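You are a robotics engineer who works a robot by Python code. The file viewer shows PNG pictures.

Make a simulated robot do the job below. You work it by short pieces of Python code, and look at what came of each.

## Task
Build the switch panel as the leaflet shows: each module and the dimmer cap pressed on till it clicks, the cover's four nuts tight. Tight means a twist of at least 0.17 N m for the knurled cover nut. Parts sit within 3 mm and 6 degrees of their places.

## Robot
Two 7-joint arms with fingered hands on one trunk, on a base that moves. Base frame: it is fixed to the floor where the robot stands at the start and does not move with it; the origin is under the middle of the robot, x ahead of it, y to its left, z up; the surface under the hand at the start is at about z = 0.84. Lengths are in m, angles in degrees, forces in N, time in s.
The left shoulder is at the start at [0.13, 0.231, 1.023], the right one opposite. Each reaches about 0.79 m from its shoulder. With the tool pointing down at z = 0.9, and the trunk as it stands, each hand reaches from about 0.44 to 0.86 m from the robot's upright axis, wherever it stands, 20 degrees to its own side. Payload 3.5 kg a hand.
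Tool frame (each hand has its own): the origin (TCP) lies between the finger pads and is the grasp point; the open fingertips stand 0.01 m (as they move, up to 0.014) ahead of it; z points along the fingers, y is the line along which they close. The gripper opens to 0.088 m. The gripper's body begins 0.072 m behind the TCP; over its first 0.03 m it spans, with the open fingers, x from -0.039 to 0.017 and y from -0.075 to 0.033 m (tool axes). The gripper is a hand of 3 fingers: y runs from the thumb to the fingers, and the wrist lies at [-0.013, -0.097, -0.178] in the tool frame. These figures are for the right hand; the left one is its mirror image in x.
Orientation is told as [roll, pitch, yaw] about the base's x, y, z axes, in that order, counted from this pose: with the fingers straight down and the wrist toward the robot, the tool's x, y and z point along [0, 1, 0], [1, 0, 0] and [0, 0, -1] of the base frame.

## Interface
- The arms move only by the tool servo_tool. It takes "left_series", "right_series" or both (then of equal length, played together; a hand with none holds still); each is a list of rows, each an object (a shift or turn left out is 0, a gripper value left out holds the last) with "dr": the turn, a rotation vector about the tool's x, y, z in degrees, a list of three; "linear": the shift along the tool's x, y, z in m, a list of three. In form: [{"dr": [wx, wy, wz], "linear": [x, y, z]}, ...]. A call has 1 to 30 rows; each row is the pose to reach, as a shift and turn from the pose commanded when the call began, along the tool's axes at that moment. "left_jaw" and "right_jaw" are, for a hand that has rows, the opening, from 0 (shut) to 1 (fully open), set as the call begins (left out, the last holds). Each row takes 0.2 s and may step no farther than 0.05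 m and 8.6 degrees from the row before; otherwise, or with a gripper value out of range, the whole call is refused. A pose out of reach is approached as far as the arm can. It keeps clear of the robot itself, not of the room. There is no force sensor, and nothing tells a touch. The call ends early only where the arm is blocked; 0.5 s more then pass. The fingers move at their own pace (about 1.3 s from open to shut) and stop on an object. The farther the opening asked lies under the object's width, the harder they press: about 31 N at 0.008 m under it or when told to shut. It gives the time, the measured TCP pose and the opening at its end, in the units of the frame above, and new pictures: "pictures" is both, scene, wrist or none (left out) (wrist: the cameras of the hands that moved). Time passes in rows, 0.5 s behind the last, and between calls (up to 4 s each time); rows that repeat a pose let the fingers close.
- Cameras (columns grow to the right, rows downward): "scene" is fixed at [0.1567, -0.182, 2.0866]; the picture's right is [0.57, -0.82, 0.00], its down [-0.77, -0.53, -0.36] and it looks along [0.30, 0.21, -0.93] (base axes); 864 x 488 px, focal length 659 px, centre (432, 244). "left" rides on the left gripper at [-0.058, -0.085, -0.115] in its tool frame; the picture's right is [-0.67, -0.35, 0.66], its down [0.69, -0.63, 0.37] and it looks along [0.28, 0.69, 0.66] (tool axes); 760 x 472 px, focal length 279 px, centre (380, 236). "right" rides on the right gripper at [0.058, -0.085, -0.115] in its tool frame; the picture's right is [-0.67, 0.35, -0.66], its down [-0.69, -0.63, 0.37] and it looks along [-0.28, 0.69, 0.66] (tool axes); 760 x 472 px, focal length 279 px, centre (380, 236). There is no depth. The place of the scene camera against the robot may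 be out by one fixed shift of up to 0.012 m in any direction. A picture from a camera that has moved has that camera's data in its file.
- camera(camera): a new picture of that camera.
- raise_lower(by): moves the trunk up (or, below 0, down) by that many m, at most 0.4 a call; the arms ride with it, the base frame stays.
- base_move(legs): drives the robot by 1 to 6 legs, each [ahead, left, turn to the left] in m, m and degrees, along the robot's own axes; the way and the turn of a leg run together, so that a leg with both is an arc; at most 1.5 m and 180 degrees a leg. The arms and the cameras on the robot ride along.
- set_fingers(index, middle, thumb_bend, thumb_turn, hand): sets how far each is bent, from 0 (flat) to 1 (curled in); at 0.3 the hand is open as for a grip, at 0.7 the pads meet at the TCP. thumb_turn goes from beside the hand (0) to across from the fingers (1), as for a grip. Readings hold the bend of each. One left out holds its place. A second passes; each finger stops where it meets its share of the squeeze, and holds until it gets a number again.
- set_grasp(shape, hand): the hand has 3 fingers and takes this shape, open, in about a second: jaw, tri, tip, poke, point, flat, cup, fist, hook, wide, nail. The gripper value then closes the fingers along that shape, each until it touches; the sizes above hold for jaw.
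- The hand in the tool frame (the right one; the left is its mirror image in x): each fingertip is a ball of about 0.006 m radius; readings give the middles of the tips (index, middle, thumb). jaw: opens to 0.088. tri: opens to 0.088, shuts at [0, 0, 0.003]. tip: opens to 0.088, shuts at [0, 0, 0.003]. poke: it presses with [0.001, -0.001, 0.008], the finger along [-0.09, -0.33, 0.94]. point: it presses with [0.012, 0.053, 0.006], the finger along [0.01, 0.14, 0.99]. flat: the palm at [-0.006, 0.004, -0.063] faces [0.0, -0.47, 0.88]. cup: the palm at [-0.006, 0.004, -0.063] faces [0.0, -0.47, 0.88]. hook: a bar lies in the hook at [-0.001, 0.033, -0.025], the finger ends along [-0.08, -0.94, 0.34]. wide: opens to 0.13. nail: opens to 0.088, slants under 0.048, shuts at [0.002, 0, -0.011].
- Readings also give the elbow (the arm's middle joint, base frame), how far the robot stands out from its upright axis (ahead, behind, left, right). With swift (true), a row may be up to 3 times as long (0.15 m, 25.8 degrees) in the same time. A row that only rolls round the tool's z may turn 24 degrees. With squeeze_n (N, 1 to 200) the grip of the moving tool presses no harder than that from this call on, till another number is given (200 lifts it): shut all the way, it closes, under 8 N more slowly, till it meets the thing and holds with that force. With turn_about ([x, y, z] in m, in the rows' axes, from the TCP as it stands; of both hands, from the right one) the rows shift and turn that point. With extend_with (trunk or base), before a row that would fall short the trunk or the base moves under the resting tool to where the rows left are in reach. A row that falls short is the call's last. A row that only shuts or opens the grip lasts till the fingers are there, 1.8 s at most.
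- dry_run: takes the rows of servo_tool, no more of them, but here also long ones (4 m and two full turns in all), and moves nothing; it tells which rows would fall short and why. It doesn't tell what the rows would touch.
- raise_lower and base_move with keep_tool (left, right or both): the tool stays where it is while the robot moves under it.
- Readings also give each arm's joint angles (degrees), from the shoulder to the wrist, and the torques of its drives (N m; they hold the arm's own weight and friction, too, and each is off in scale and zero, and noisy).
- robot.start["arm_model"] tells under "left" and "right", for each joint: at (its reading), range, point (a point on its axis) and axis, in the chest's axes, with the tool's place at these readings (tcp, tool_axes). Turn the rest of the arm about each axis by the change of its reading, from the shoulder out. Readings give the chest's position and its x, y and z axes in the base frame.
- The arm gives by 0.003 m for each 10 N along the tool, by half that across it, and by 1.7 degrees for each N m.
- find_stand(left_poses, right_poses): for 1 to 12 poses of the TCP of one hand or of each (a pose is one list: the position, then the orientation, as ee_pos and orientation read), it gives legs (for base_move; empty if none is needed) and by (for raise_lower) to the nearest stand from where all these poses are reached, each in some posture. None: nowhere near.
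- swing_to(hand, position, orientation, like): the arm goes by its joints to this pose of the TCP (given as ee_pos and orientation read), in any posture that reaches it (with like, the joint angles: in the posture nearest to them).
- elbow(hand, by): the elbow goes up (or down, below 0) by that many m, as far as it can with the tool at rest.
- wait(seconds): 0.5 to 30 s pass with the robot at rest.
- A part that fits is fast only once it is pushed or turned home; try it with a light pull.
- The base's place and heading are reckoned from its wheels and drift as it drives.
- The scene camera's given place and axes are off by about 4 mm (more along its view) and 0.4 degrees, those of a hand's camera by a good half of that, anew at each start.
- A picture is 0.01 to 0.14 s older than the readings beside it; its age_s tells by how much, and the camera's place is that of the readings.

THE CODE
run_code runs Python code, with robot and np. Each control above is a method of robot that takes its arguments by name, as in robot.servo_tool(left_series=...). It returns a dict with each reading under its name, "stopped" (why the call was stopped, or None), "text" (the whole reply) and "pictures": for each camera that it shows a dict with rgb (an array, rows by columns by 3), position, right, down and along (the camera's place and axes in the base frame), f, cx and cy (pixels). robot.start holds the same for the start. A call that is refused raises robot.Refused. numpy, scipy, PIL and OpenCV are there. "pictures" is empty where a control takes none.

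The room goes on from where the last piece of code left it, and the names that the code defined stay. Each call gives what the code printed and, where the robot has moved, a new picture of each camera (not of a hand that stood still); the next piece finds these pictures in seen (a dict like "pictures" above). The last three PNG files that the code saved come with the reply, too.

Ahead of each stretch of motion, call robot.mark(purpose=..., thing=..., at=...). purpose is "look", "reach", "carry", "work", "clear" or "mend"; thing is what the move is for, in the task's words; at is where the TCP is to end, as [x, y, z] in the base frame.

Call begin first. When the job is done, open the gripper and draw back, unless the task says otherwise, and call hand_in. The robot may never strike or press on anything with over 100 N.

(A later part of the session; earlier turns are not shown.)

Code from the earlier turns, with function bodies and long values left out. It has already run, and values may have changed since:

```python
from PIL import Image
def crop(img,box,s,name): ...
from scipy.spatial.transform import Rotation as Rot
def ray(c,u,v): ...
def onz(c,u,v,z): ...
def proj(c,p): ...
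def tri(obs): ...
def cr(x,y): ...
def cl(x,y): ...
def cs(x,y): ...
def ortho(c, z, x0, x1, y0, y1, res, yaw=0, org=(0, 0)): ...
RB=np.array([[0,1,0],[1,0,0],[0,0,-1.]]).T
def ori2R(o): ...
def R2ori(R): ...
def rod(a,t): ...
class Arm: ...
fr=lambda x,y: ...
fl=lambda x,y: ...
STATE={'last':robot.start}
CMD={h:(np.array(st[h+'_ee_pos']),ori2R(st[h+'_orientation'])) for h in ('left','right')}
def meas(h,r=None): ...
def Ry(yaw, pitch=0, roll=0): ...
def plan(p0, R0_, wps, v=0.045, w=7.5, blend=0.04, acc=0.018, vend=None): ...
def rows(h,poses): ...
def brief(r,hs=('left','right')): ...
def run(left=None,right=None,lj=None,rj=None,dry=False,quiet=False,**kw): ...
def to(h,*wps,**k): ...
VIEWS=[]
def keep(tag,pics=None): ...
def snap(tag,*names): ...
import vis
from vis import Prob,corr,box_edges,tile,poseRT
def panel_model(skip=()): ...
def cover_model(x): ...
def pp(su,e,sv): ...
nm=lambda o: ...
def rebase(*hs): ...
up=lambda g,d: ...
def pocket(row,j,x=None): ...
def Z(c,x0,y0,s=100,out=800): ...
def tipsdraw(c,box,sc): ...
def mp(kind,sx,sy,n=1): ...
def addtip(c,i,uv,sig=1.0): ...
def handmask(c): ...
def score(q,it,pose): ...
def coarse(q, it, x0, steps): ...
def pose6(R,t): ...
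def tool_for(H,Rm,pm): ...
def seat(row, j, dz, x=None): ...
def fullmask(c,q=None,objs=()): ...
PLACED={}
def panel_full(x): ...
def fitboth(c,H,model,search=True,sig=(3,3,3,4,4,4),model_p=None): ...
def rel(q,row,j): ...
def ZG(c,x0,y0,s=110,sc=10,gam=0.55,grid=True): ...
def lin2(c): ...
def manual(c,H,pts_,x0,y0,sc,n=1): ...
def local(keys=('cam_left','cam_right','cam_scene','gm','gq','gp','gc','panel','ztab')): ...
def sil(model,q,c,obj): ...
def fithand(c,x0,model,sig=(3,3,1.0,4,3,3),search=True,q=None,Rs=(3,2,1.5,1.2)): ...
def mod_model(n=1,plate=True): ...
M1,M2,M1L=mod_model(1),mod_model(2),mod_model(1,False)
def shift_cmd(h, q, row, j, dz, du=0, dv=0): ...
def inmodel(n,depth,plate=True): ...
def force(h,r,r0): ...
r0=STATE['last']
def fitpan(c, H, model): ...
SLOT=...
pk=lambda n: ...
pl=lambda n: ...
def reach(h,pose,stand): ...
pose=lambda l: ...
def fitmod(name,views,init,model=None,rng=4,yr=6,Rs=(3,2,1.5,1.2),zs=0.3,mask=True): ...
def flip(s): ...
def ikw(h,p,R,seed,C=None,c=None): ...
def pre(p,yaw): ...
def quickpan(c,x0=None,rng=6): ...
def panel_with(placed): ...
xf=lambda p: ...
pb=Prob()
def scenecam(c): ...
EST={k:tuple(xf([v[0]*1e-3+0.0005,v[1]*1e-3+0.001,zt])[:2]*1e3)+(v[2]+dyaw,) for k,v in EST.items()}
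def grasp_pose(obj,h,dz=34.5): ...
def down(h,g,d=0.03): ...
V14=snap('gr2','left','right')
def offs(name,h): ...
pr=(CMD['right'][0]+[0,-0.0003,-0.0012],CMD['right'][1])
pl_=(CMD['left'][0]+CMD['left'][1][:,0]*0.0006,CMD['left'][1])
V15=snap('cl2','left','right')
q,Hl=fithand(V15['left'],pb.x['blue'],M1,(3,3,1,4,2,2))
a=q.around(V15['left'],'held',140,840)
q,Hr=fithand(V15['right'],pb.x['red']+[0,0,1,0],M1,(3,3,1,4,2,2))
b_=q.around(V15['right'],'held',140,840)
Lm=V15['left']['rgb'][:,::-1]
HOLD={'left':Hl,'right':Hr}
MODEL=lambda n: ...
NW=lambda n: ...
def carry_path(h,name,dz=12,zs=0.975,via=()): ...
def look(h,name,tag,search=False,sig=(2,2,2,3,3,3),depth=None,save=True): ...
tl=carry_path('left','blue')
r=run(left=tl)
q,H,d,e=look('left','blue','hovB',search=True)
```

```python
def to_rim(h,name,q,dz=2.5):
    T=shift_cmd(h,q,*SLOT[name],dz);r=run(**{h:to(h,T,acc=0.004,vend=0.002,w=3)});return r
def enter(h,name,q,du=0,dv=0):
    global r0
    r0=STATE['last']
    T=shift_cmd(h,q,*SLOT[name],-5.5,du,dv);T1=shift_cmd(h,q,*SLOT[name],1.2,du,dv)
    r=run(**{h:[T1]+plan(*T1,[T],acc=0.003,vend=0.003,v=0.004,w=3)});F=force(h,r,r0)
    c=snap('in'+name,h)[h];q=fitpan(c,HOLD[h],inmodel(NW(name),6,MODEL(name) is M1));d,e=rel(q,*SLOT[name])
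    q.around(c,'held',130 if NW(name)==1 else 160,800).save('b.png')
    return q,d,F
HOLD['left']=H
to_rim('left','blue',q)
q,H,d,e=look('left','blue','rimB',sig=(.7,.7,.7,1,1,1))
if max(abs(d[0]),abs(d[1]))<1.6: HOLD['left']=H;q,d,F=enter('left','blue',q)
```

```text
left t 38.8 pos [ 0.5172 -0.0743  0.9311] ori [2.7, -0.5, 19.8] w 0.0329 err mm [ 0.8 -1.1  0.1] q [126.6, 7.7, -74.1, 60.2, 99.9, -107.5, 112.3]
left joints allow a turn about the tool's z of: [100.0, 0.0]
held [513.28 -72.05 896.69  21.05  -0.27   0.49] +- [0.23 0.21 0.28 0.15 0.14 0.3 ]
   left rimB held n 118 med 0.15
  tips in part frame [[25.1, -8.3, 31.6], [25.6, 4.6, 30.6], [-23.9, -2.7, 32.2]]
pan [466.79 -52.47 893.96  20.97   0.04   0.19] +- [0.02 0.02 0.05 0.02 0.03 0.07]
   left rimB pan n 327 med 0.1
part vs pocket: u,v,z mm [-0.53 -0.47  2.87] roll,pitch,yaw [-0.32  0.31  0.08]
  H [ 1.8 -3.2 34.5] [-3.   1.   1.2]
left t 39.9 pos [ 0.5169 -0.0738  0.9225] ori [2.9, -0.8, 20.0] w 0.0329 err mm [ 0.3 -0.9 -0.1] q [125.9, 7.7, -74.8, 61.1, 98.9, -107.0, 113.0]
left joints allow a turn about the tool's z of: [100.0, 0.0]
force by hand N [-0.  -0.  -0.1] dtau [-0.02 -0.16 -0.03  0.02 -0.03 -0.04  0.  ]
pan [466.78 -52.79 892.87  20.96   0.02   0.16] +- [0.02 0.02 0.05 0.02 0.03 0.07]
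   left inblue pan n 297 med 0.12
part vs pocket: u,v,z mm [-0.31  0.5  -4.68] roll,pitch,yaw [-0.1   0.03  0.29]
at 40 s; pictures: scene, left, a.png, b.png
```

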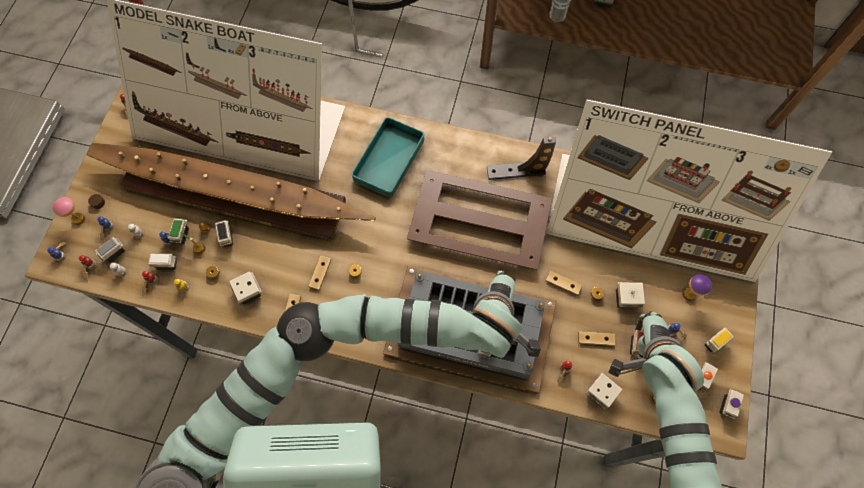

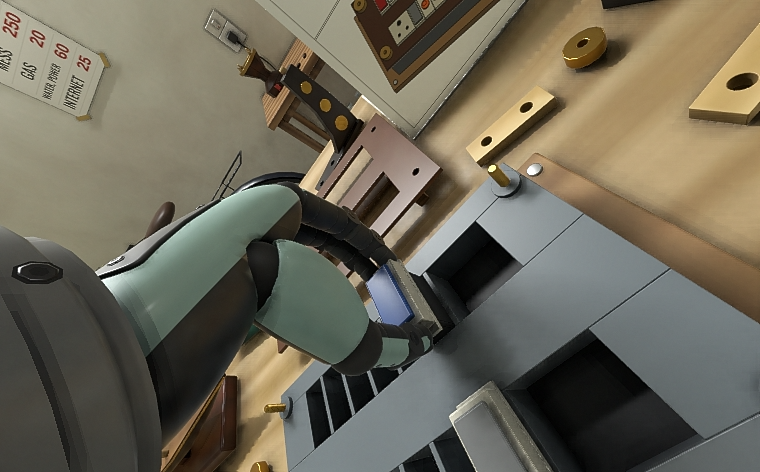

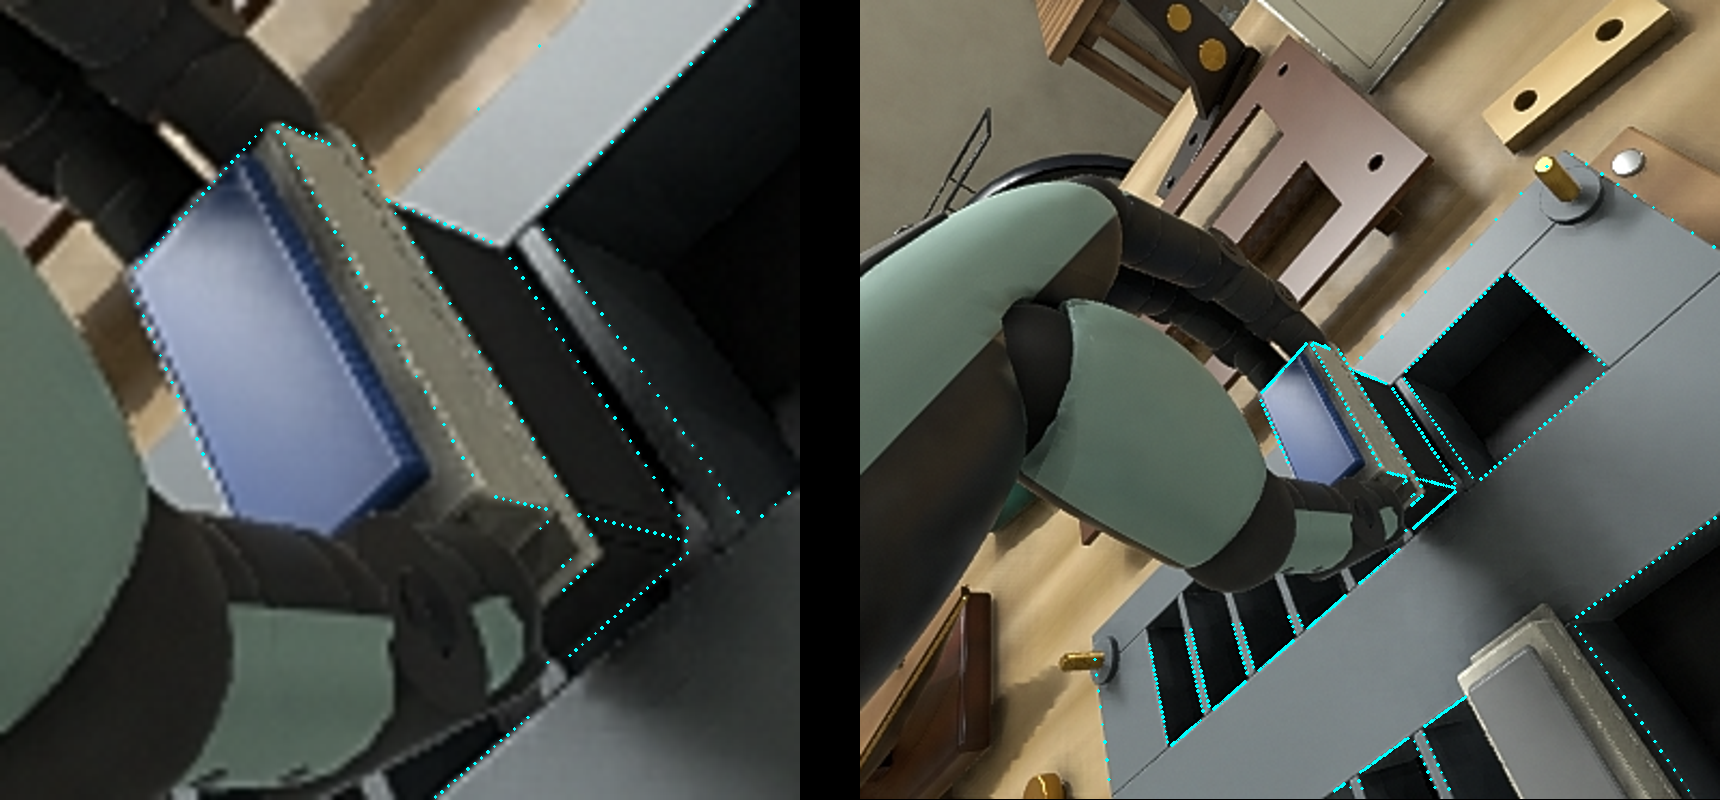

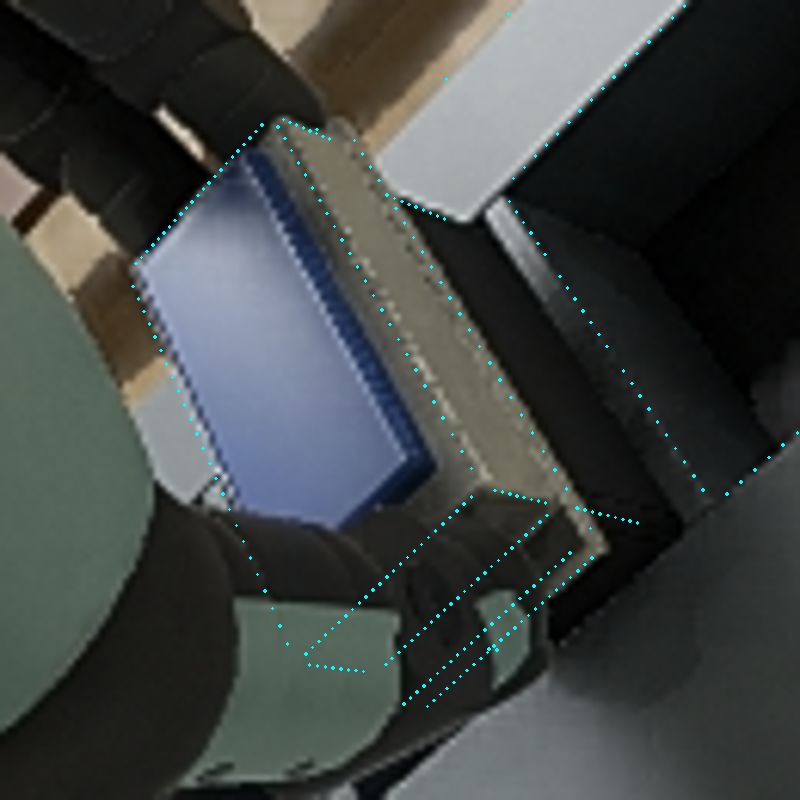

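```python
MOUNT={}
for h in ('left','right'):
    D=[];Rr=[];seen_=set()
    for c in VIEWS:
        if c['name']!=h: continue
        key=tuple(c['position'])
        if key in seen_: continue
        seen_.add(key);p,R=c['tcp'];D.append(R.T@(c['position']-p)*1e3);Rr.append(R.T@vis.camM(c))
    D=np.array(D);Rm=Rot.from_matrix(np.array(Rr)).mean();MOUNT[h]=(Rm.as_matrix(),D.mean(0)*1e-3)
    print(h,len(D),D.mean(0),D.std(0),np.degrees((Rot.from_matrix(np.array(Rr))*Rm.inv()).as_rotvec()).std(0));print(np.round(D-D.mean(0),1).tolist())
```

```text
left 19 [ -58.5446  -85.7142 -114.9346] [0.6667 0.7819 0.8153] [0.0731 0.0597 0.0617]
[[-1.0, 1.0, 0.0], [-0.5, 1.0, -0.7], [-0.0, -0.6, -1.5], [-0.5, 0.2, 0.9], [0.7, 1.6, 0.8], [0.3, 0.2, -2.0], [0.6, -1.3, -0.7], [-0.5, -0.5, 0.7], [0.8, -0.3, 0.2], [0.4, -0.2, 0.2], [-0.2, -0.6, 0.4], [-1.1, -0.9, 1.2], [0.4, -1.1, -0.3], [-1.2, 0.1, 0.4], [-0.2, 0.3, -0.3], [1.1, 0.2, -0.3], [-0.4, 1.3, -0.6], [0.6, 0.2, 0.4], [0.6, -0.6, 0.9]]
right 12 [  57.5965  -85.1093 -114.092 ] [0.8471 0.6498 0.6222] [0.0823 0.0616 0.0922]
[[-0.2, -1.5, 0.1], [0.0, 0.5, -0.6], [-2.2, -0.4, 0.8], [0.3, -0.4, -0.7], [-0.2, 0.5, 0.8], [-0.2, 0.4, 0.8], [-0.2, 0.5, 0.7], [-0.0, 1.0, -0.3], [0.3, -0.1, -0.8], [0.4, 0.0, -0.4], [0.1, -0.7, -0.1], [1.8, 0.2, -0.7]]
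at 40 s; pictures: none, as the robot has not moved
```

```python
def fuse(c):
    if 'fused' in c or c['name']=='scene': return
    Rm,tm=MOUNT[c['name']];M=vis.camM(c);u_,_,vt=np.linalg.svd(M);M=u_@vt
    R=M@Rm.T;p=c['position']-R@tm;pr_=c['tcp'][0];d=(pr_-p)/2
    c['position']=c['position']+d;c['tcp']=(p+d,R);c['fused']=1
_keep=keep
def keep(tag,pics=None):
    o=_keep(tag,pics)
    for c in o.values(): fuse(c)
    return o
for V in (V14,V15):
    for c in V.values(): fuse(c)
for h,n in (('left','blue'),('right','red')):
    q_=fitmod('tmp',[V14[h]],pb.x[n][[0,1,3]],rng=2,yr=0,zs=0.7);p,R=V14[h]['tcp'];print('  before closing',h,R.T@(pb.x['tmp'][:3]*1e-3-p)*1e3)
    q_,H=fithand(V15[h],pb.x[n]+[0,0,1,0],M1,(3,3,1,4,2,2));print('  closed',H[1]*1e3)
    if h=='right': HOLD[h]=H
c=[v for v in VIEWS if v['tag']=='rimB'][0];fuse(c);q_,H=fitboth(c,HOLD['left'],M1,search=False,sig=(2,2,2,2,2,2));HOLD['left']=H;print(H[1]*1e3)
def press(h,name,q,over=8.5,pull=2.3):
    global r0
    r0=STATE['last']
    Ts=shift_cmd(h,q,*SLOT[name],-23.1);T=(Ts[0]-[0,0,over*1e-3],Ts[1])
    robot.mark(purpose='work',thing=name+' module',at=Ts[0].tolist())
    r=run(**{h:to(h,T,acc=0.004,vend=0.002,v=0.007)});F1=force(h,r,r0)
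    c=snap('pr'+name,h)[h];q=fitpan(c,HOLD[h],inmodel(NW(name),23,MODEL(name) is M1));d1,e=rel(q,*SLOT[name]);a=q.around(c,'held',130 if NW(name)==1 else 160,800)
    if F1[2]>-15: print('LOW PRESS FORCE');a.save('b.png');return False
    r=run(**{h:to(h,(Ts[0]+[0,0,pull*1e-3],Ts[1]),acc=0.004,vend=0.002,v=0.005)});F2=force(h,r,r0)
    c=snap('pu'+name,h)[h];q=fitpan(c,HOLD[h],inmodel(NW(name),23,MODEL(name) is M1));d2,e=rel(q,*SLOT[name])
    tile([a,q.around(c,'held',130 if NW(name)==1 else 160,800)]).save('b.png')
    NEUT[h]=Ts
    return F2[2]>2.5 and d2[2]<-21.3
NEUT={}
c=snap('inB2','left')['left'];q=fitpan(c,HOLD['left'],inmodel(1,6));rel(q,1,5)
print(press('left','blue',q))
```

```text
tmp [329.21 122.52 841.96 -31.01] +- [0.13 0.04 0.19 0.15]
   left gr2 tmp n 137 med 0.11
  before closing left [ 2.6195 -0.1318 35.0976]
held [327.64 124.02 843.08 -29.86  -0.6    0.79] +- [0.22 0.1  0.26 0.16 0.27 0.23]
   left cl2 held n 105 med 0.13
  tips in part frame [[24.9, -7.4, 31.0], [26.2, 6.4, 31.1], [-24.3, -1.4, 31.9]]
  closed [ 1.7377 -2.606  33.9988]
tmp [ 622.32 -327.48  840.55   19.92] +- [0.14 0.06 0.2  0.14]
   right gr2 tmp n 154 med 0.14
  before closing right [-2.0436 -0.6766 36.302 ]
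held [ 618.15 -327.99  842.27   19.73    0.47    0.54] +- [0.22 0.07 0.26 0.15 0.14 0.22]
   right cl2 held n 122 med 0.15
  tips in part frame [[26.0, 5.6, 31.6], [26.6, -9.1, 31.5], [-23.2, 0.6, 31.0]]
  closed [-0.9825 -3.9928 34.3009]
held [513.27 -72.62 897.11  21.16  -0.23   0.82] +- [0.23 0.22 0.3  0.15 0.14 0.28]
   left rimB held n 119 med 0.14
  tips in part frame [[25.1, -7.3, 31.0], [25.6, 5.6, 30.0], [-23.9, -1.7, 31.4]]
pan [467.04 -52.88 894.21  20.97   0.04   0.19] +- [0.02 0.02 0.05 0.02 0.03 0.07]
   left rimB pan n 325 med 0.1
[ 0.8276 -3.2617 33.8001]
pan [467.04 -52.99 893.28  20.96   0.02   0.16] +- [0.02 0.02 0.05 0.02 0.03 0.07]
   left inB2 pan n 289 med 0.12
part vs pocket: u,v,z mm [-0.68  0.03 -4.84] roll,pitch,yaw [-0.11  0.18  0.18]
left t 41.4 pos [ 0.5166 -0.0747  0.9033] ori [3.4, -1.5, 19.6] w 0.0338 err mm [-0.5 -1.9  7.4] q [123.9, 6.9, -76.0, 61.4, 96.1, -105.3, 113.1]
left joints allow a turn about the tool's z of: [100.0, 0.0]
force by hand N [  3.9  -0.4 -25.2] dtau [-11.8   -5.46  -6.26   1.28   1.61   0.6   -0.14]
pan [466.92 -53.23 893.87  20.99   0.08   0.17] +- [0.03 0.02 0.05 0.02 0.03 0.07]
   left prblue pan n 265 med 0.12
part vs pocket: u,v,z mm [ -0.01  -0.01 -23.92] roll,pitch,yaw [ 0.29 -0.43 -0.07]
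left t 42.7 pos [ 0.517  -0.0744  0.9035] ori [3.4, -1.1, 19.7] w 0.0326 err mm [-0.1 -1.6 -3.2] q [124.3, 7.3, -75.8, 62.1, 97.0, -106.1, 113.6]
left joints allow a turn about the tool's z of: [100.0, 0.0]
force by hand N [-0.3  0.9  5. ] dtau [ 2.83  1.55  0.45 -0.41 -0.54 -0.33  0.03]
pan [467.4  -53.11 892.85  20.99   0.08   0.11] +- [0.03 0.02 0.05 0.02 0.03 0.07]
   left publue pan n 266 med 0.12
part vs pocket: u,v,z mm [ -0.25   0.01 -22.41] roll,pitch,yaw [ 0.38 -0.06 -0.1 ]
True
at 43 s; pictures: scene, left, b.png
```

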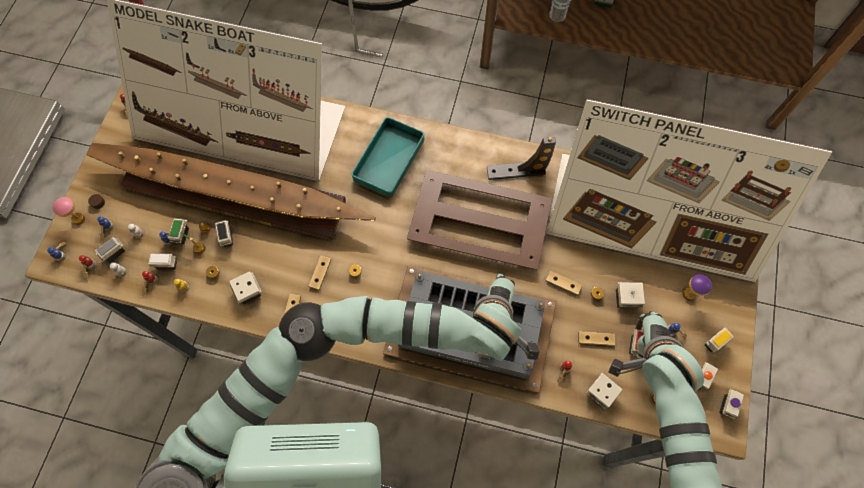

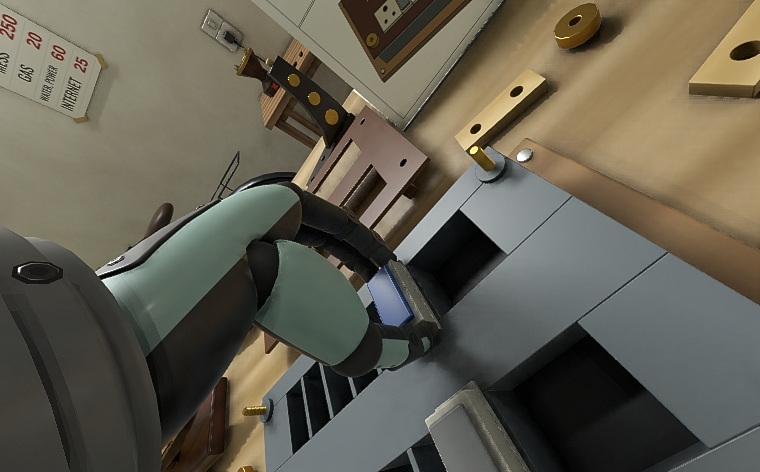

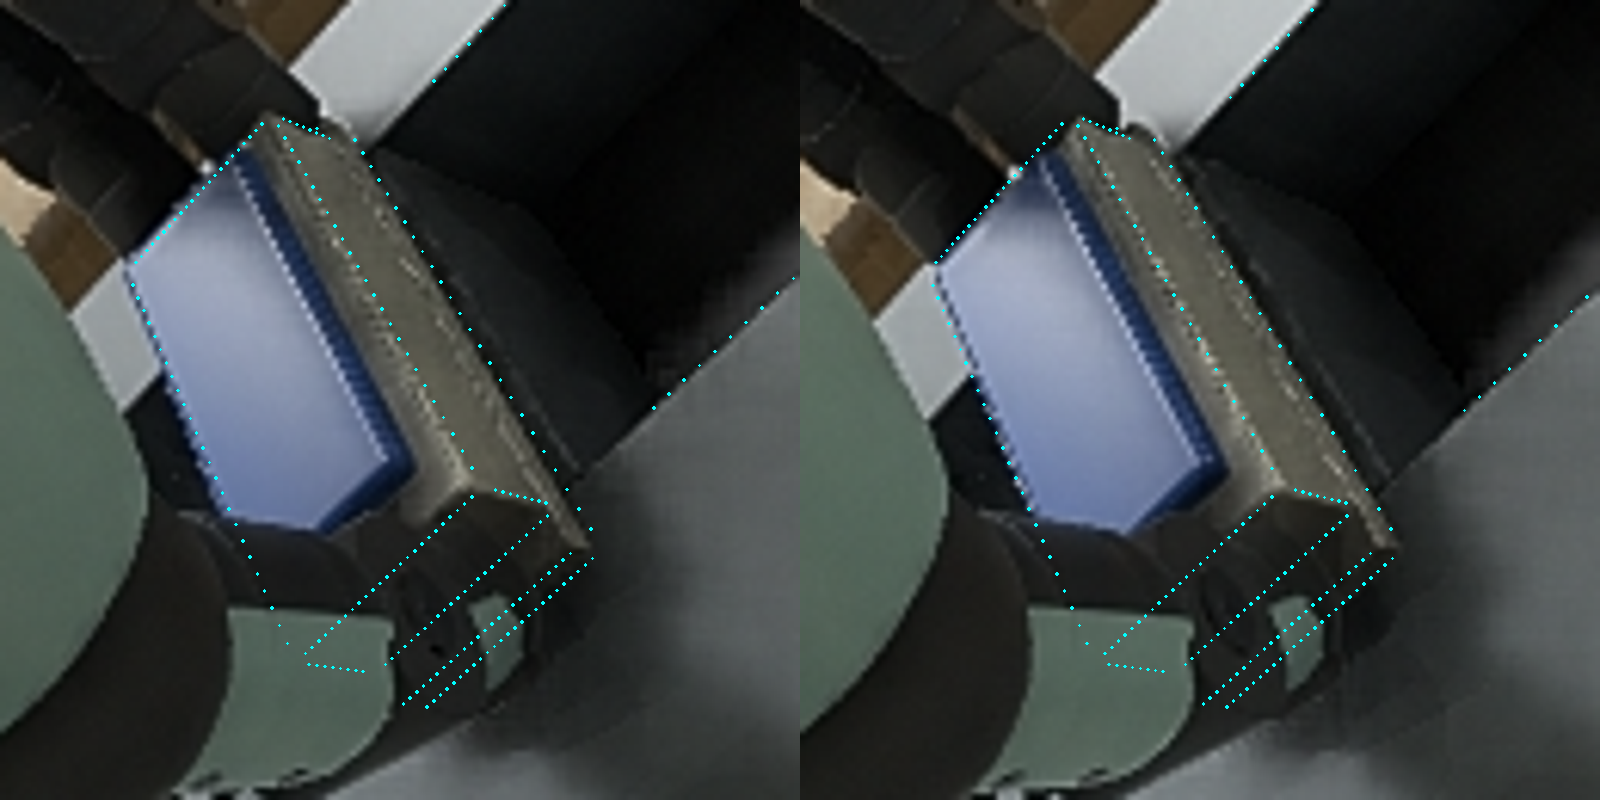

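```python
PLACED[(1,5)]=1
pb.x['panel']=np.array([467.0,-52.9,893.6,21.0])
def release(h,name,jaw=0.64):
    robot.mark(purpose='clear',thing=name+' module',at=(CMD[h][0]+[0,0,0.06]).tolist())
    r=run(**{h:[CMD[h]],h[0]+'j':jaw},quiet=True);print('released',r['t'],r[h+'_width']);return r
def hover_pose(name,h,d=0.07):
    pb.x[name]=np.array([EST[name][0],EST[name][1],pb.x['ztab'][0],EST[name][2]]);return up(grasp_pose(name,h),d)
def away_path(h,T,zs=0.975,via=()):
    p0=CMD[h][0];mid=T[0].copy();mid[2]=max(zs,T[0][2]+0.015)
    return to(h,(np.r_[p0[:2],zs-0.01],None),*via,(mid,T[1]),T,v=0.048,acc=0.012,vend=0.012,blend=0.035,w=8)
release('left','blue')
rebase()
tl=away_path('left',hover_pose('socketL','left'));tr=[CMD['right']]*2+carry_path('right','red')
run(left=tl,right=tr,dry=True)
```

```text
left joints allow a turn about the tool's z of: [100.0, 0.0]
released 44.1 0.056
18 rows; every row is in reach
left fingertips at the last pose, as now bent (base frame): [[0.295, 0.325, 0.943], [0.302, 0.339, 0.942], [0.235, 0.362, 0.944]]
right fingertips at the last pose, as now bent (base frame): [[0.492, 0.049, 0.938], [0.499, 0.037, 0.937], [0.448, 0.027, 0.937]]
at 44 s; pictures: scene, left
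```

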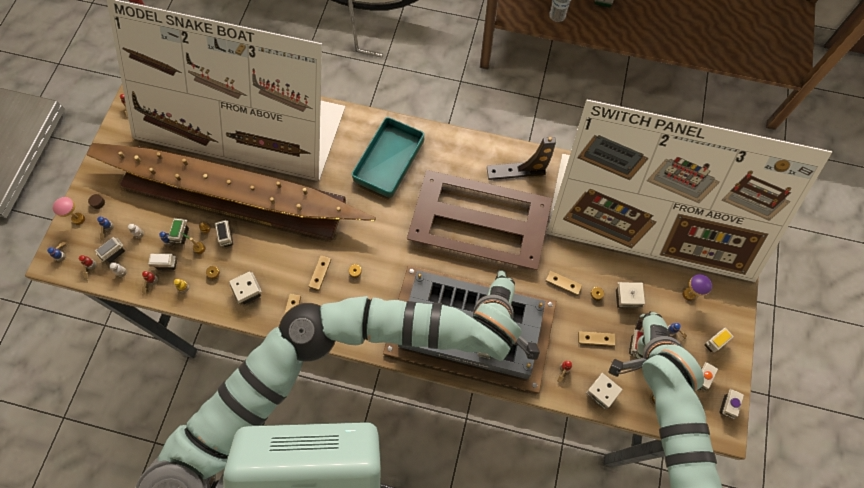

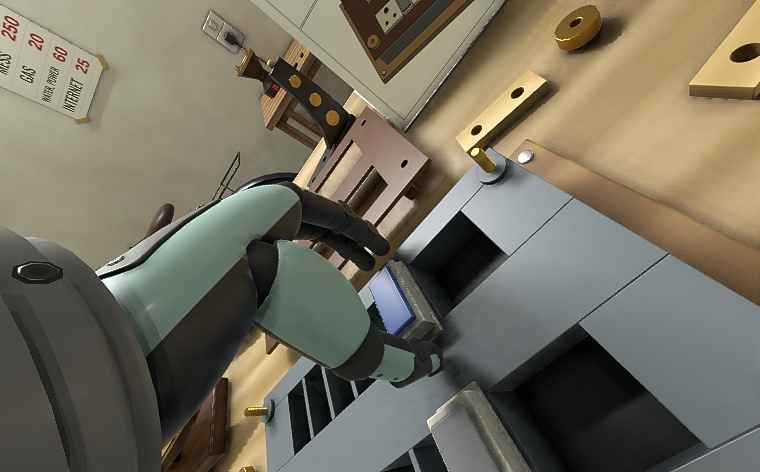

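```python
robot.mark(purpose='carry',thing='red switch module',at=tr[-1][0].tolist())
r=run(left=tl,right=tr)
q,H,d,e=look('right','red','hovR',search=True)
V=snap('hovSL','left');qs=fitmod('socketL',[V['left']],EST['socketL'],M2,rng=6);qs.around(V['left'],'socketL',120).save('c.png')
```

```text
left t 48.8 pos [0.267  0.3456 0.9457] ori [-0.4, -0.2, -27.6] w 0.0553 err mm [ 1.4  2.  -1.4] q [59.2, 107.2, -26.0, 116.2, 139.1, -68.7, 3.2]
right t 48.8 pos [0.4751 0.0362 0.9408] ori [-0.2, -0.5, 21.4] w 0.0327 err mm [-0.5 -1.7  0.9] q [112.7, 53.8, -68.6, 108.5, 101.8, -107.3, 112.8]
left joints allow a turn about the tool's z of: [40.0, -100.0]
right joints allow a turn about the tool's z of: [80.0, -130.0]
held [471.91  31.99 905.92  22.66  -2.44   0.24] +- [0.25 0.09 0.28 0.16 0.19 0.26]
   right hovR held n 116 med 0.28
  tips in part frame [[25.7, 5.4, 31.9], [26.7, -8.6, 31.7], [-22.6, 1.6, 32.8]]
pan [466.45 -53.05 892.78  21.01  -0.03  -0.03] +- [0.05 0.04 0.09 0.03 0.05 0.1 ]
   right hovR pan n 268 med 0.08
part vs pocket: u,v,z mm [-1.33 -2.93 13.16] roll,pitch,yaw [-2.41  0.28  1.65]
  H [-2.5 -4.5 34.7] [-2.2  0.8  1.3]
socketL [271.3  347.02 842.73 -26.4 ] +- [0.12 0.05 0.25 0.18]
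   left hovSL socketL n 109 med 0.22
at 49 s; pictures: scene, right, left, a.png, c.png
```

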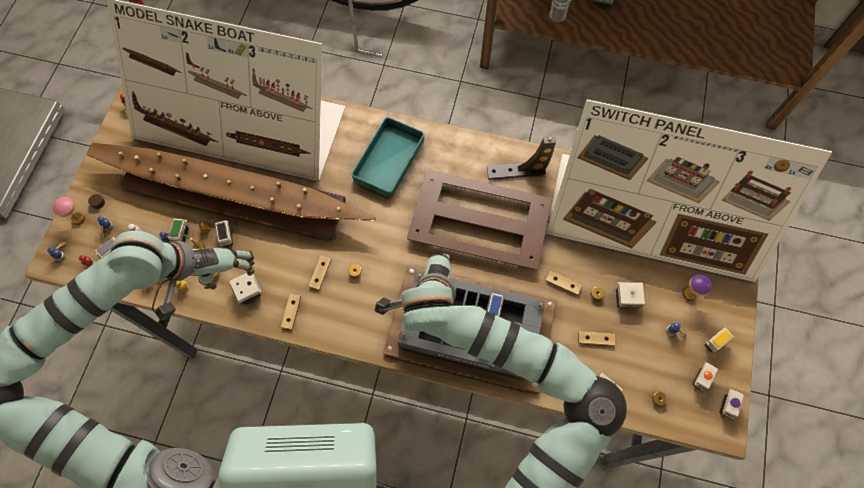

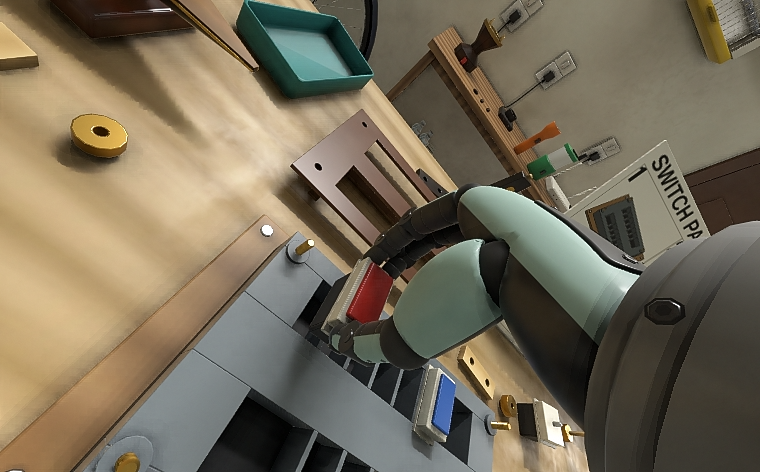

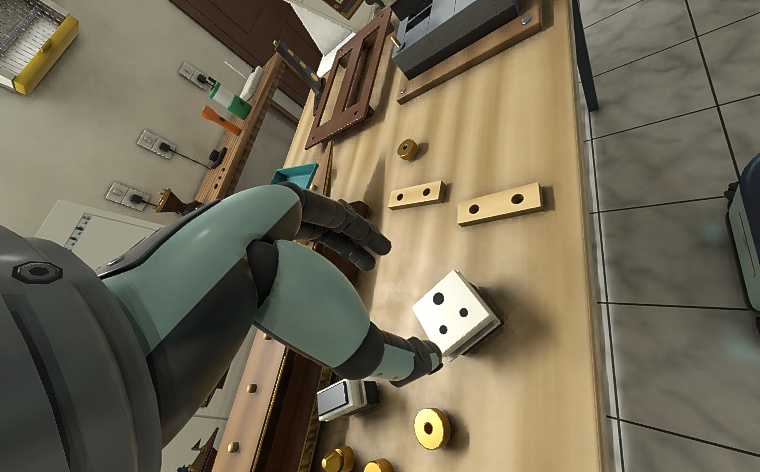

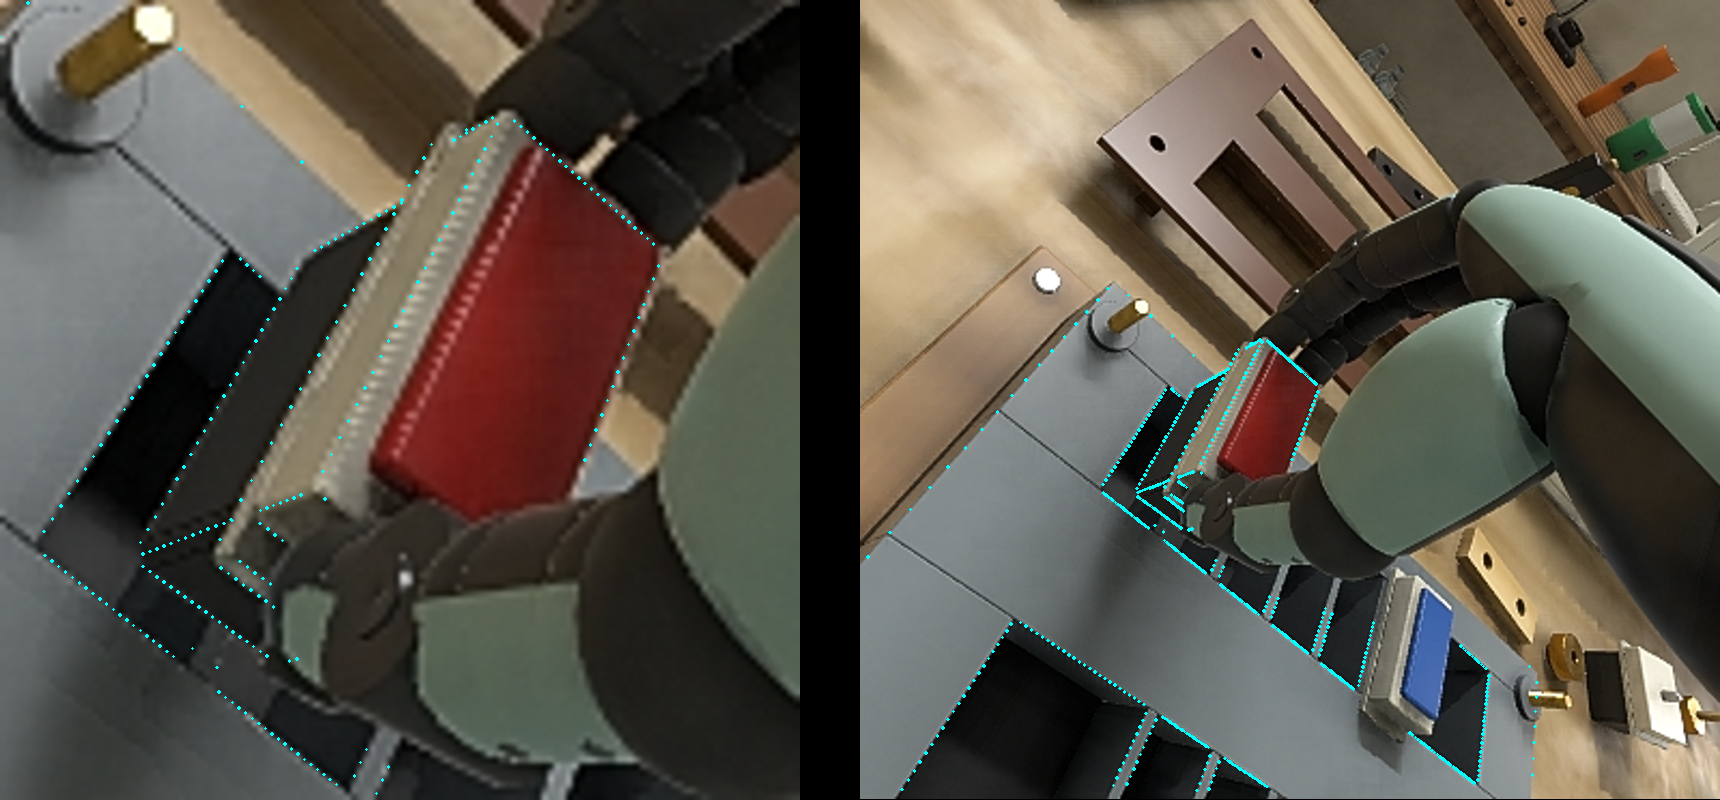

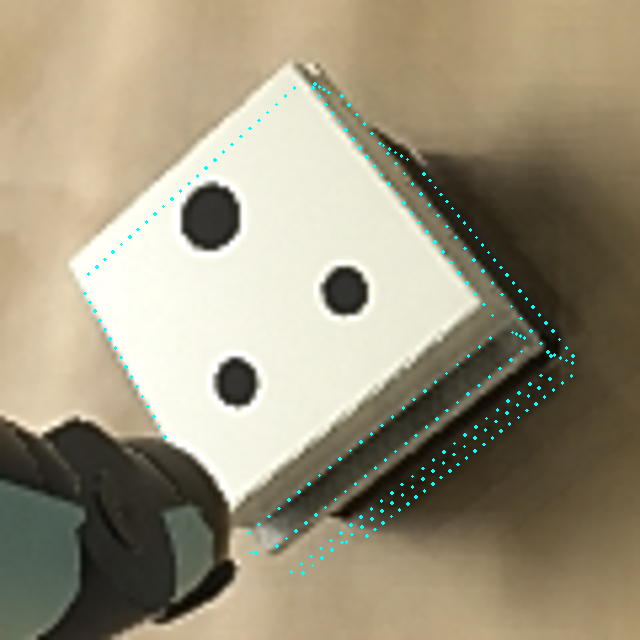

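```python
def topmodel(model):
    def m(x):
        E,B,pol=model(x);return [E[i] for i in (14,15,16,17)],B,[(0,1,0),(0,-1,0),(1,0,0),(-1,0,0)]
    return m
def fitmod(name,views,init,model=None,rng=4,yr=6,Rs=(3,2,1.5,1.2),zs=0.3,mask=True):
    q=local();z=pb.x['ztab'][0];model=model or M1
    q.var(name,[init[0],init[1],z,init[2]],[10,10,zs,10])
    ms=[handmask(c) if (mask and c['name']!='scene') else None for c in views]
    if rng>4:
        q.add(views[0],name,topmodel(model),mask=ms[0]);s=np.arange(-rng,rng+.1,1.5)
        coarse(q,q.items[0],q.x[name],[([1,0,0,0],s),([0,1,0,0],s),([0,0,0,1],np.arange(-yr,yr+.1,3))]);q.items=[];rng=1;yr=0
    for c,m in zip(views,ms): q.add(c,name,model,mask=m)
    if rng:
        s=np.arange(-rng,rng+.1,1.0)
        coarse(q,q.items[0],q.x[name],[([1,0,0,0],s),([0,1,0,0],s),([0,0,0,1],np.arange(-yr,yr+.1,3))])
    q.fit([name],Rs);q.report([name]);pb.x[name]=q.x[name].copy()
    return q
qs=fitmod('socketL',[V['left']],EST['socketL'],M2,rng=12,yr=3);qs.around(V['left'],'socketL',120).save('c.png');print(EST['socketL'])
```

```text
socketL [274.22 345.41 843.08 -26.47] +- [0.1  0.05 0.2  0.14]
   left hovSL socketL n 174 med 0.22
(np.float64(265.41745018367743), np.float64(345.4338039007153), np.float64(-27.651798594938438))
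at 49 s; pictures: c.png
```

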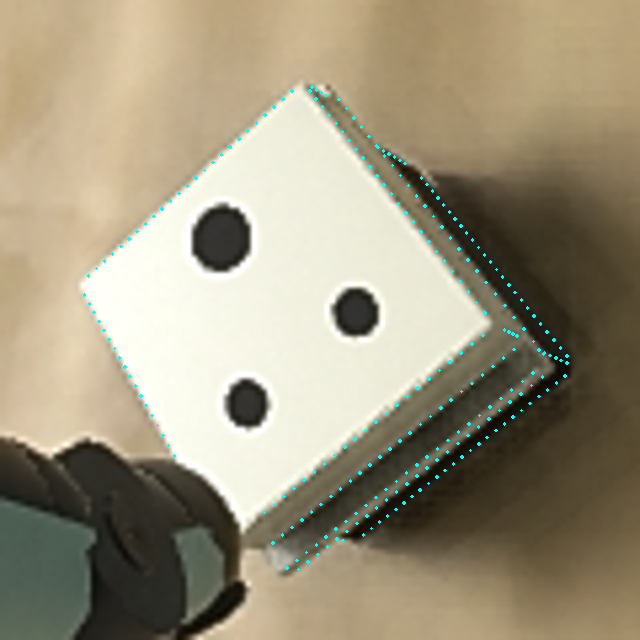

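```python
OTHER={'left':'right','right':'left'}
def offs(name,h,c):
    g=grasp_pose(name,h);p,R=c['tcp'];dv=g[0]-p;dv[2]+=0.6*(pb.x[name][2]-pb.x['ztab'][0])*1e-3;dy=(pb.x[name][3]-R2ori(R)[2]+180)%360-180
    print(name,'to go, tool mm',np.round(R.T@dv*1e3,1),'yaw',round(dy,1));return dv,dy
def rim_and_down(h,name,q,nxt=None,jaw=0.72,dz=2.5):
    o=OTHER[h];T=shift_cmd(h,q,*SLOT[name],dz);a={h:to(h,T,acc=0.004,vend=0.002,w=3)}
    if nxt:
        rebase(o);a[o]=down(o,grasp_pose(nxt,o));a[o[0]+'j']=jaw
        a[h]=[CMD[h]]*max(0,len(a[o])-len(a[h]))+a[h] if False else a[h]
    return run(**a)
def check_grasp(o,nxt):
    c=snap('gr'+nxt,o)[o];qs=fitmod(nxt,[c],pb.x[nxt][[0,1,3]],MODEL(nxt),rng=3,yr=3,zs=0.7);qs.around(c,nxt,200,800).save('c.png');return offs(nxt,o,c)
HOLD['right']=H
rim_and_down('right','red',q,'socketL')
CG=check_grasp('left','socketL')
q,H,d,e=look('right','red','rimR',sig=(.7,.7,.7,1,1,1))
if max(abs(d[0]),abs(d[1]))<1.6: HOLD['right']=H;q,d,F=enter('right','red',q)
```

```text
left t 50.6 pos [0.2741 0.3436 0.8756] ori [0.0, 0.2, -26.6] w 0.0623 err mm [-0.3 -0.  -1.5] q [52.4, 103.8, -29.6, 119.5, 126.1, -57.9, 2.3]
right t 50.6 pos [0.476  0.0376 0.929 ] ori [1.7, -0.4, 19.6] w 0.0322 err mm [-0.3 -2.  -0.4] q [111.1, 54.0, -68.7, 109.3, 99.6, -105.7, 115.1]
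left joints allow a turn about the tool's z of: [60.0, -100.0]
right joints allow a turn about the tool's z of: [80.0, -130.0]
socketL [274.28 344.69 842.56 -26.48] +- [0.13 0.04 0.21 0.13]
   left grsocketL socketL n 158 med 0.14
socketL to go, tool mm [-0.9  0.5 -0.6] yaw 0.1
held [471.71  35.4  894.43  18.62   0.65   0.74] +- [0.28 0.07 0.28 0.16 0.15 0.31]
   right rimR held n 114 med 0.24
  tips in part frame [[25.1, 5.4, 32.9], [26.1, -8.3, 32.5], [-22.6, 1.7, 31.9]]
pan [466.37 -52.91 892.49  20.86  -0.06  -0.02] +- [0.05 0.05 0.09 0.03 0.06 0.11]
   right rimR pan n 209 med 0.08
part vs pocket: u,v,z mm [-0.5   0.27  2.02] roll,pitch,yaw [ 0.71  0.75 -2.24]
  H [-1.7 -4.9 35. ] [-1.1  1.2 -1. ]
right t 51.7 pos [0.4747 0.0375 0.9229] ori [1.2, -1.4, 22.2] w 0.0322 err mm [-1.5 -2.4  1. ] q [109.5, 54.2, -68.3, 110.5, 97.0, -104.3, 112.6]
right joints allow a turn about the tool's z of: [80.0, -130.0]
force by hand N [-1.  -0.2  0.9] dtau [ 1.05 -0.28 -0.17  0.74 -0.1  -0.1  -0.06]
pan [465.85 -52.76 893.19  20.99  -0.06  -0.07] +- [0.05 0.05 0.09 0.03 0.07 0.12]
   right inred pan n 193 med 0.08
part vs pocket: u,v,z mm [ 0.1  -0.14 -5.62] roll,pitch,yaw [ 0.09 -0.15  0.2 ]
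at 52 s; pictures: scene, right, left, c.png, a.png, b.png
```

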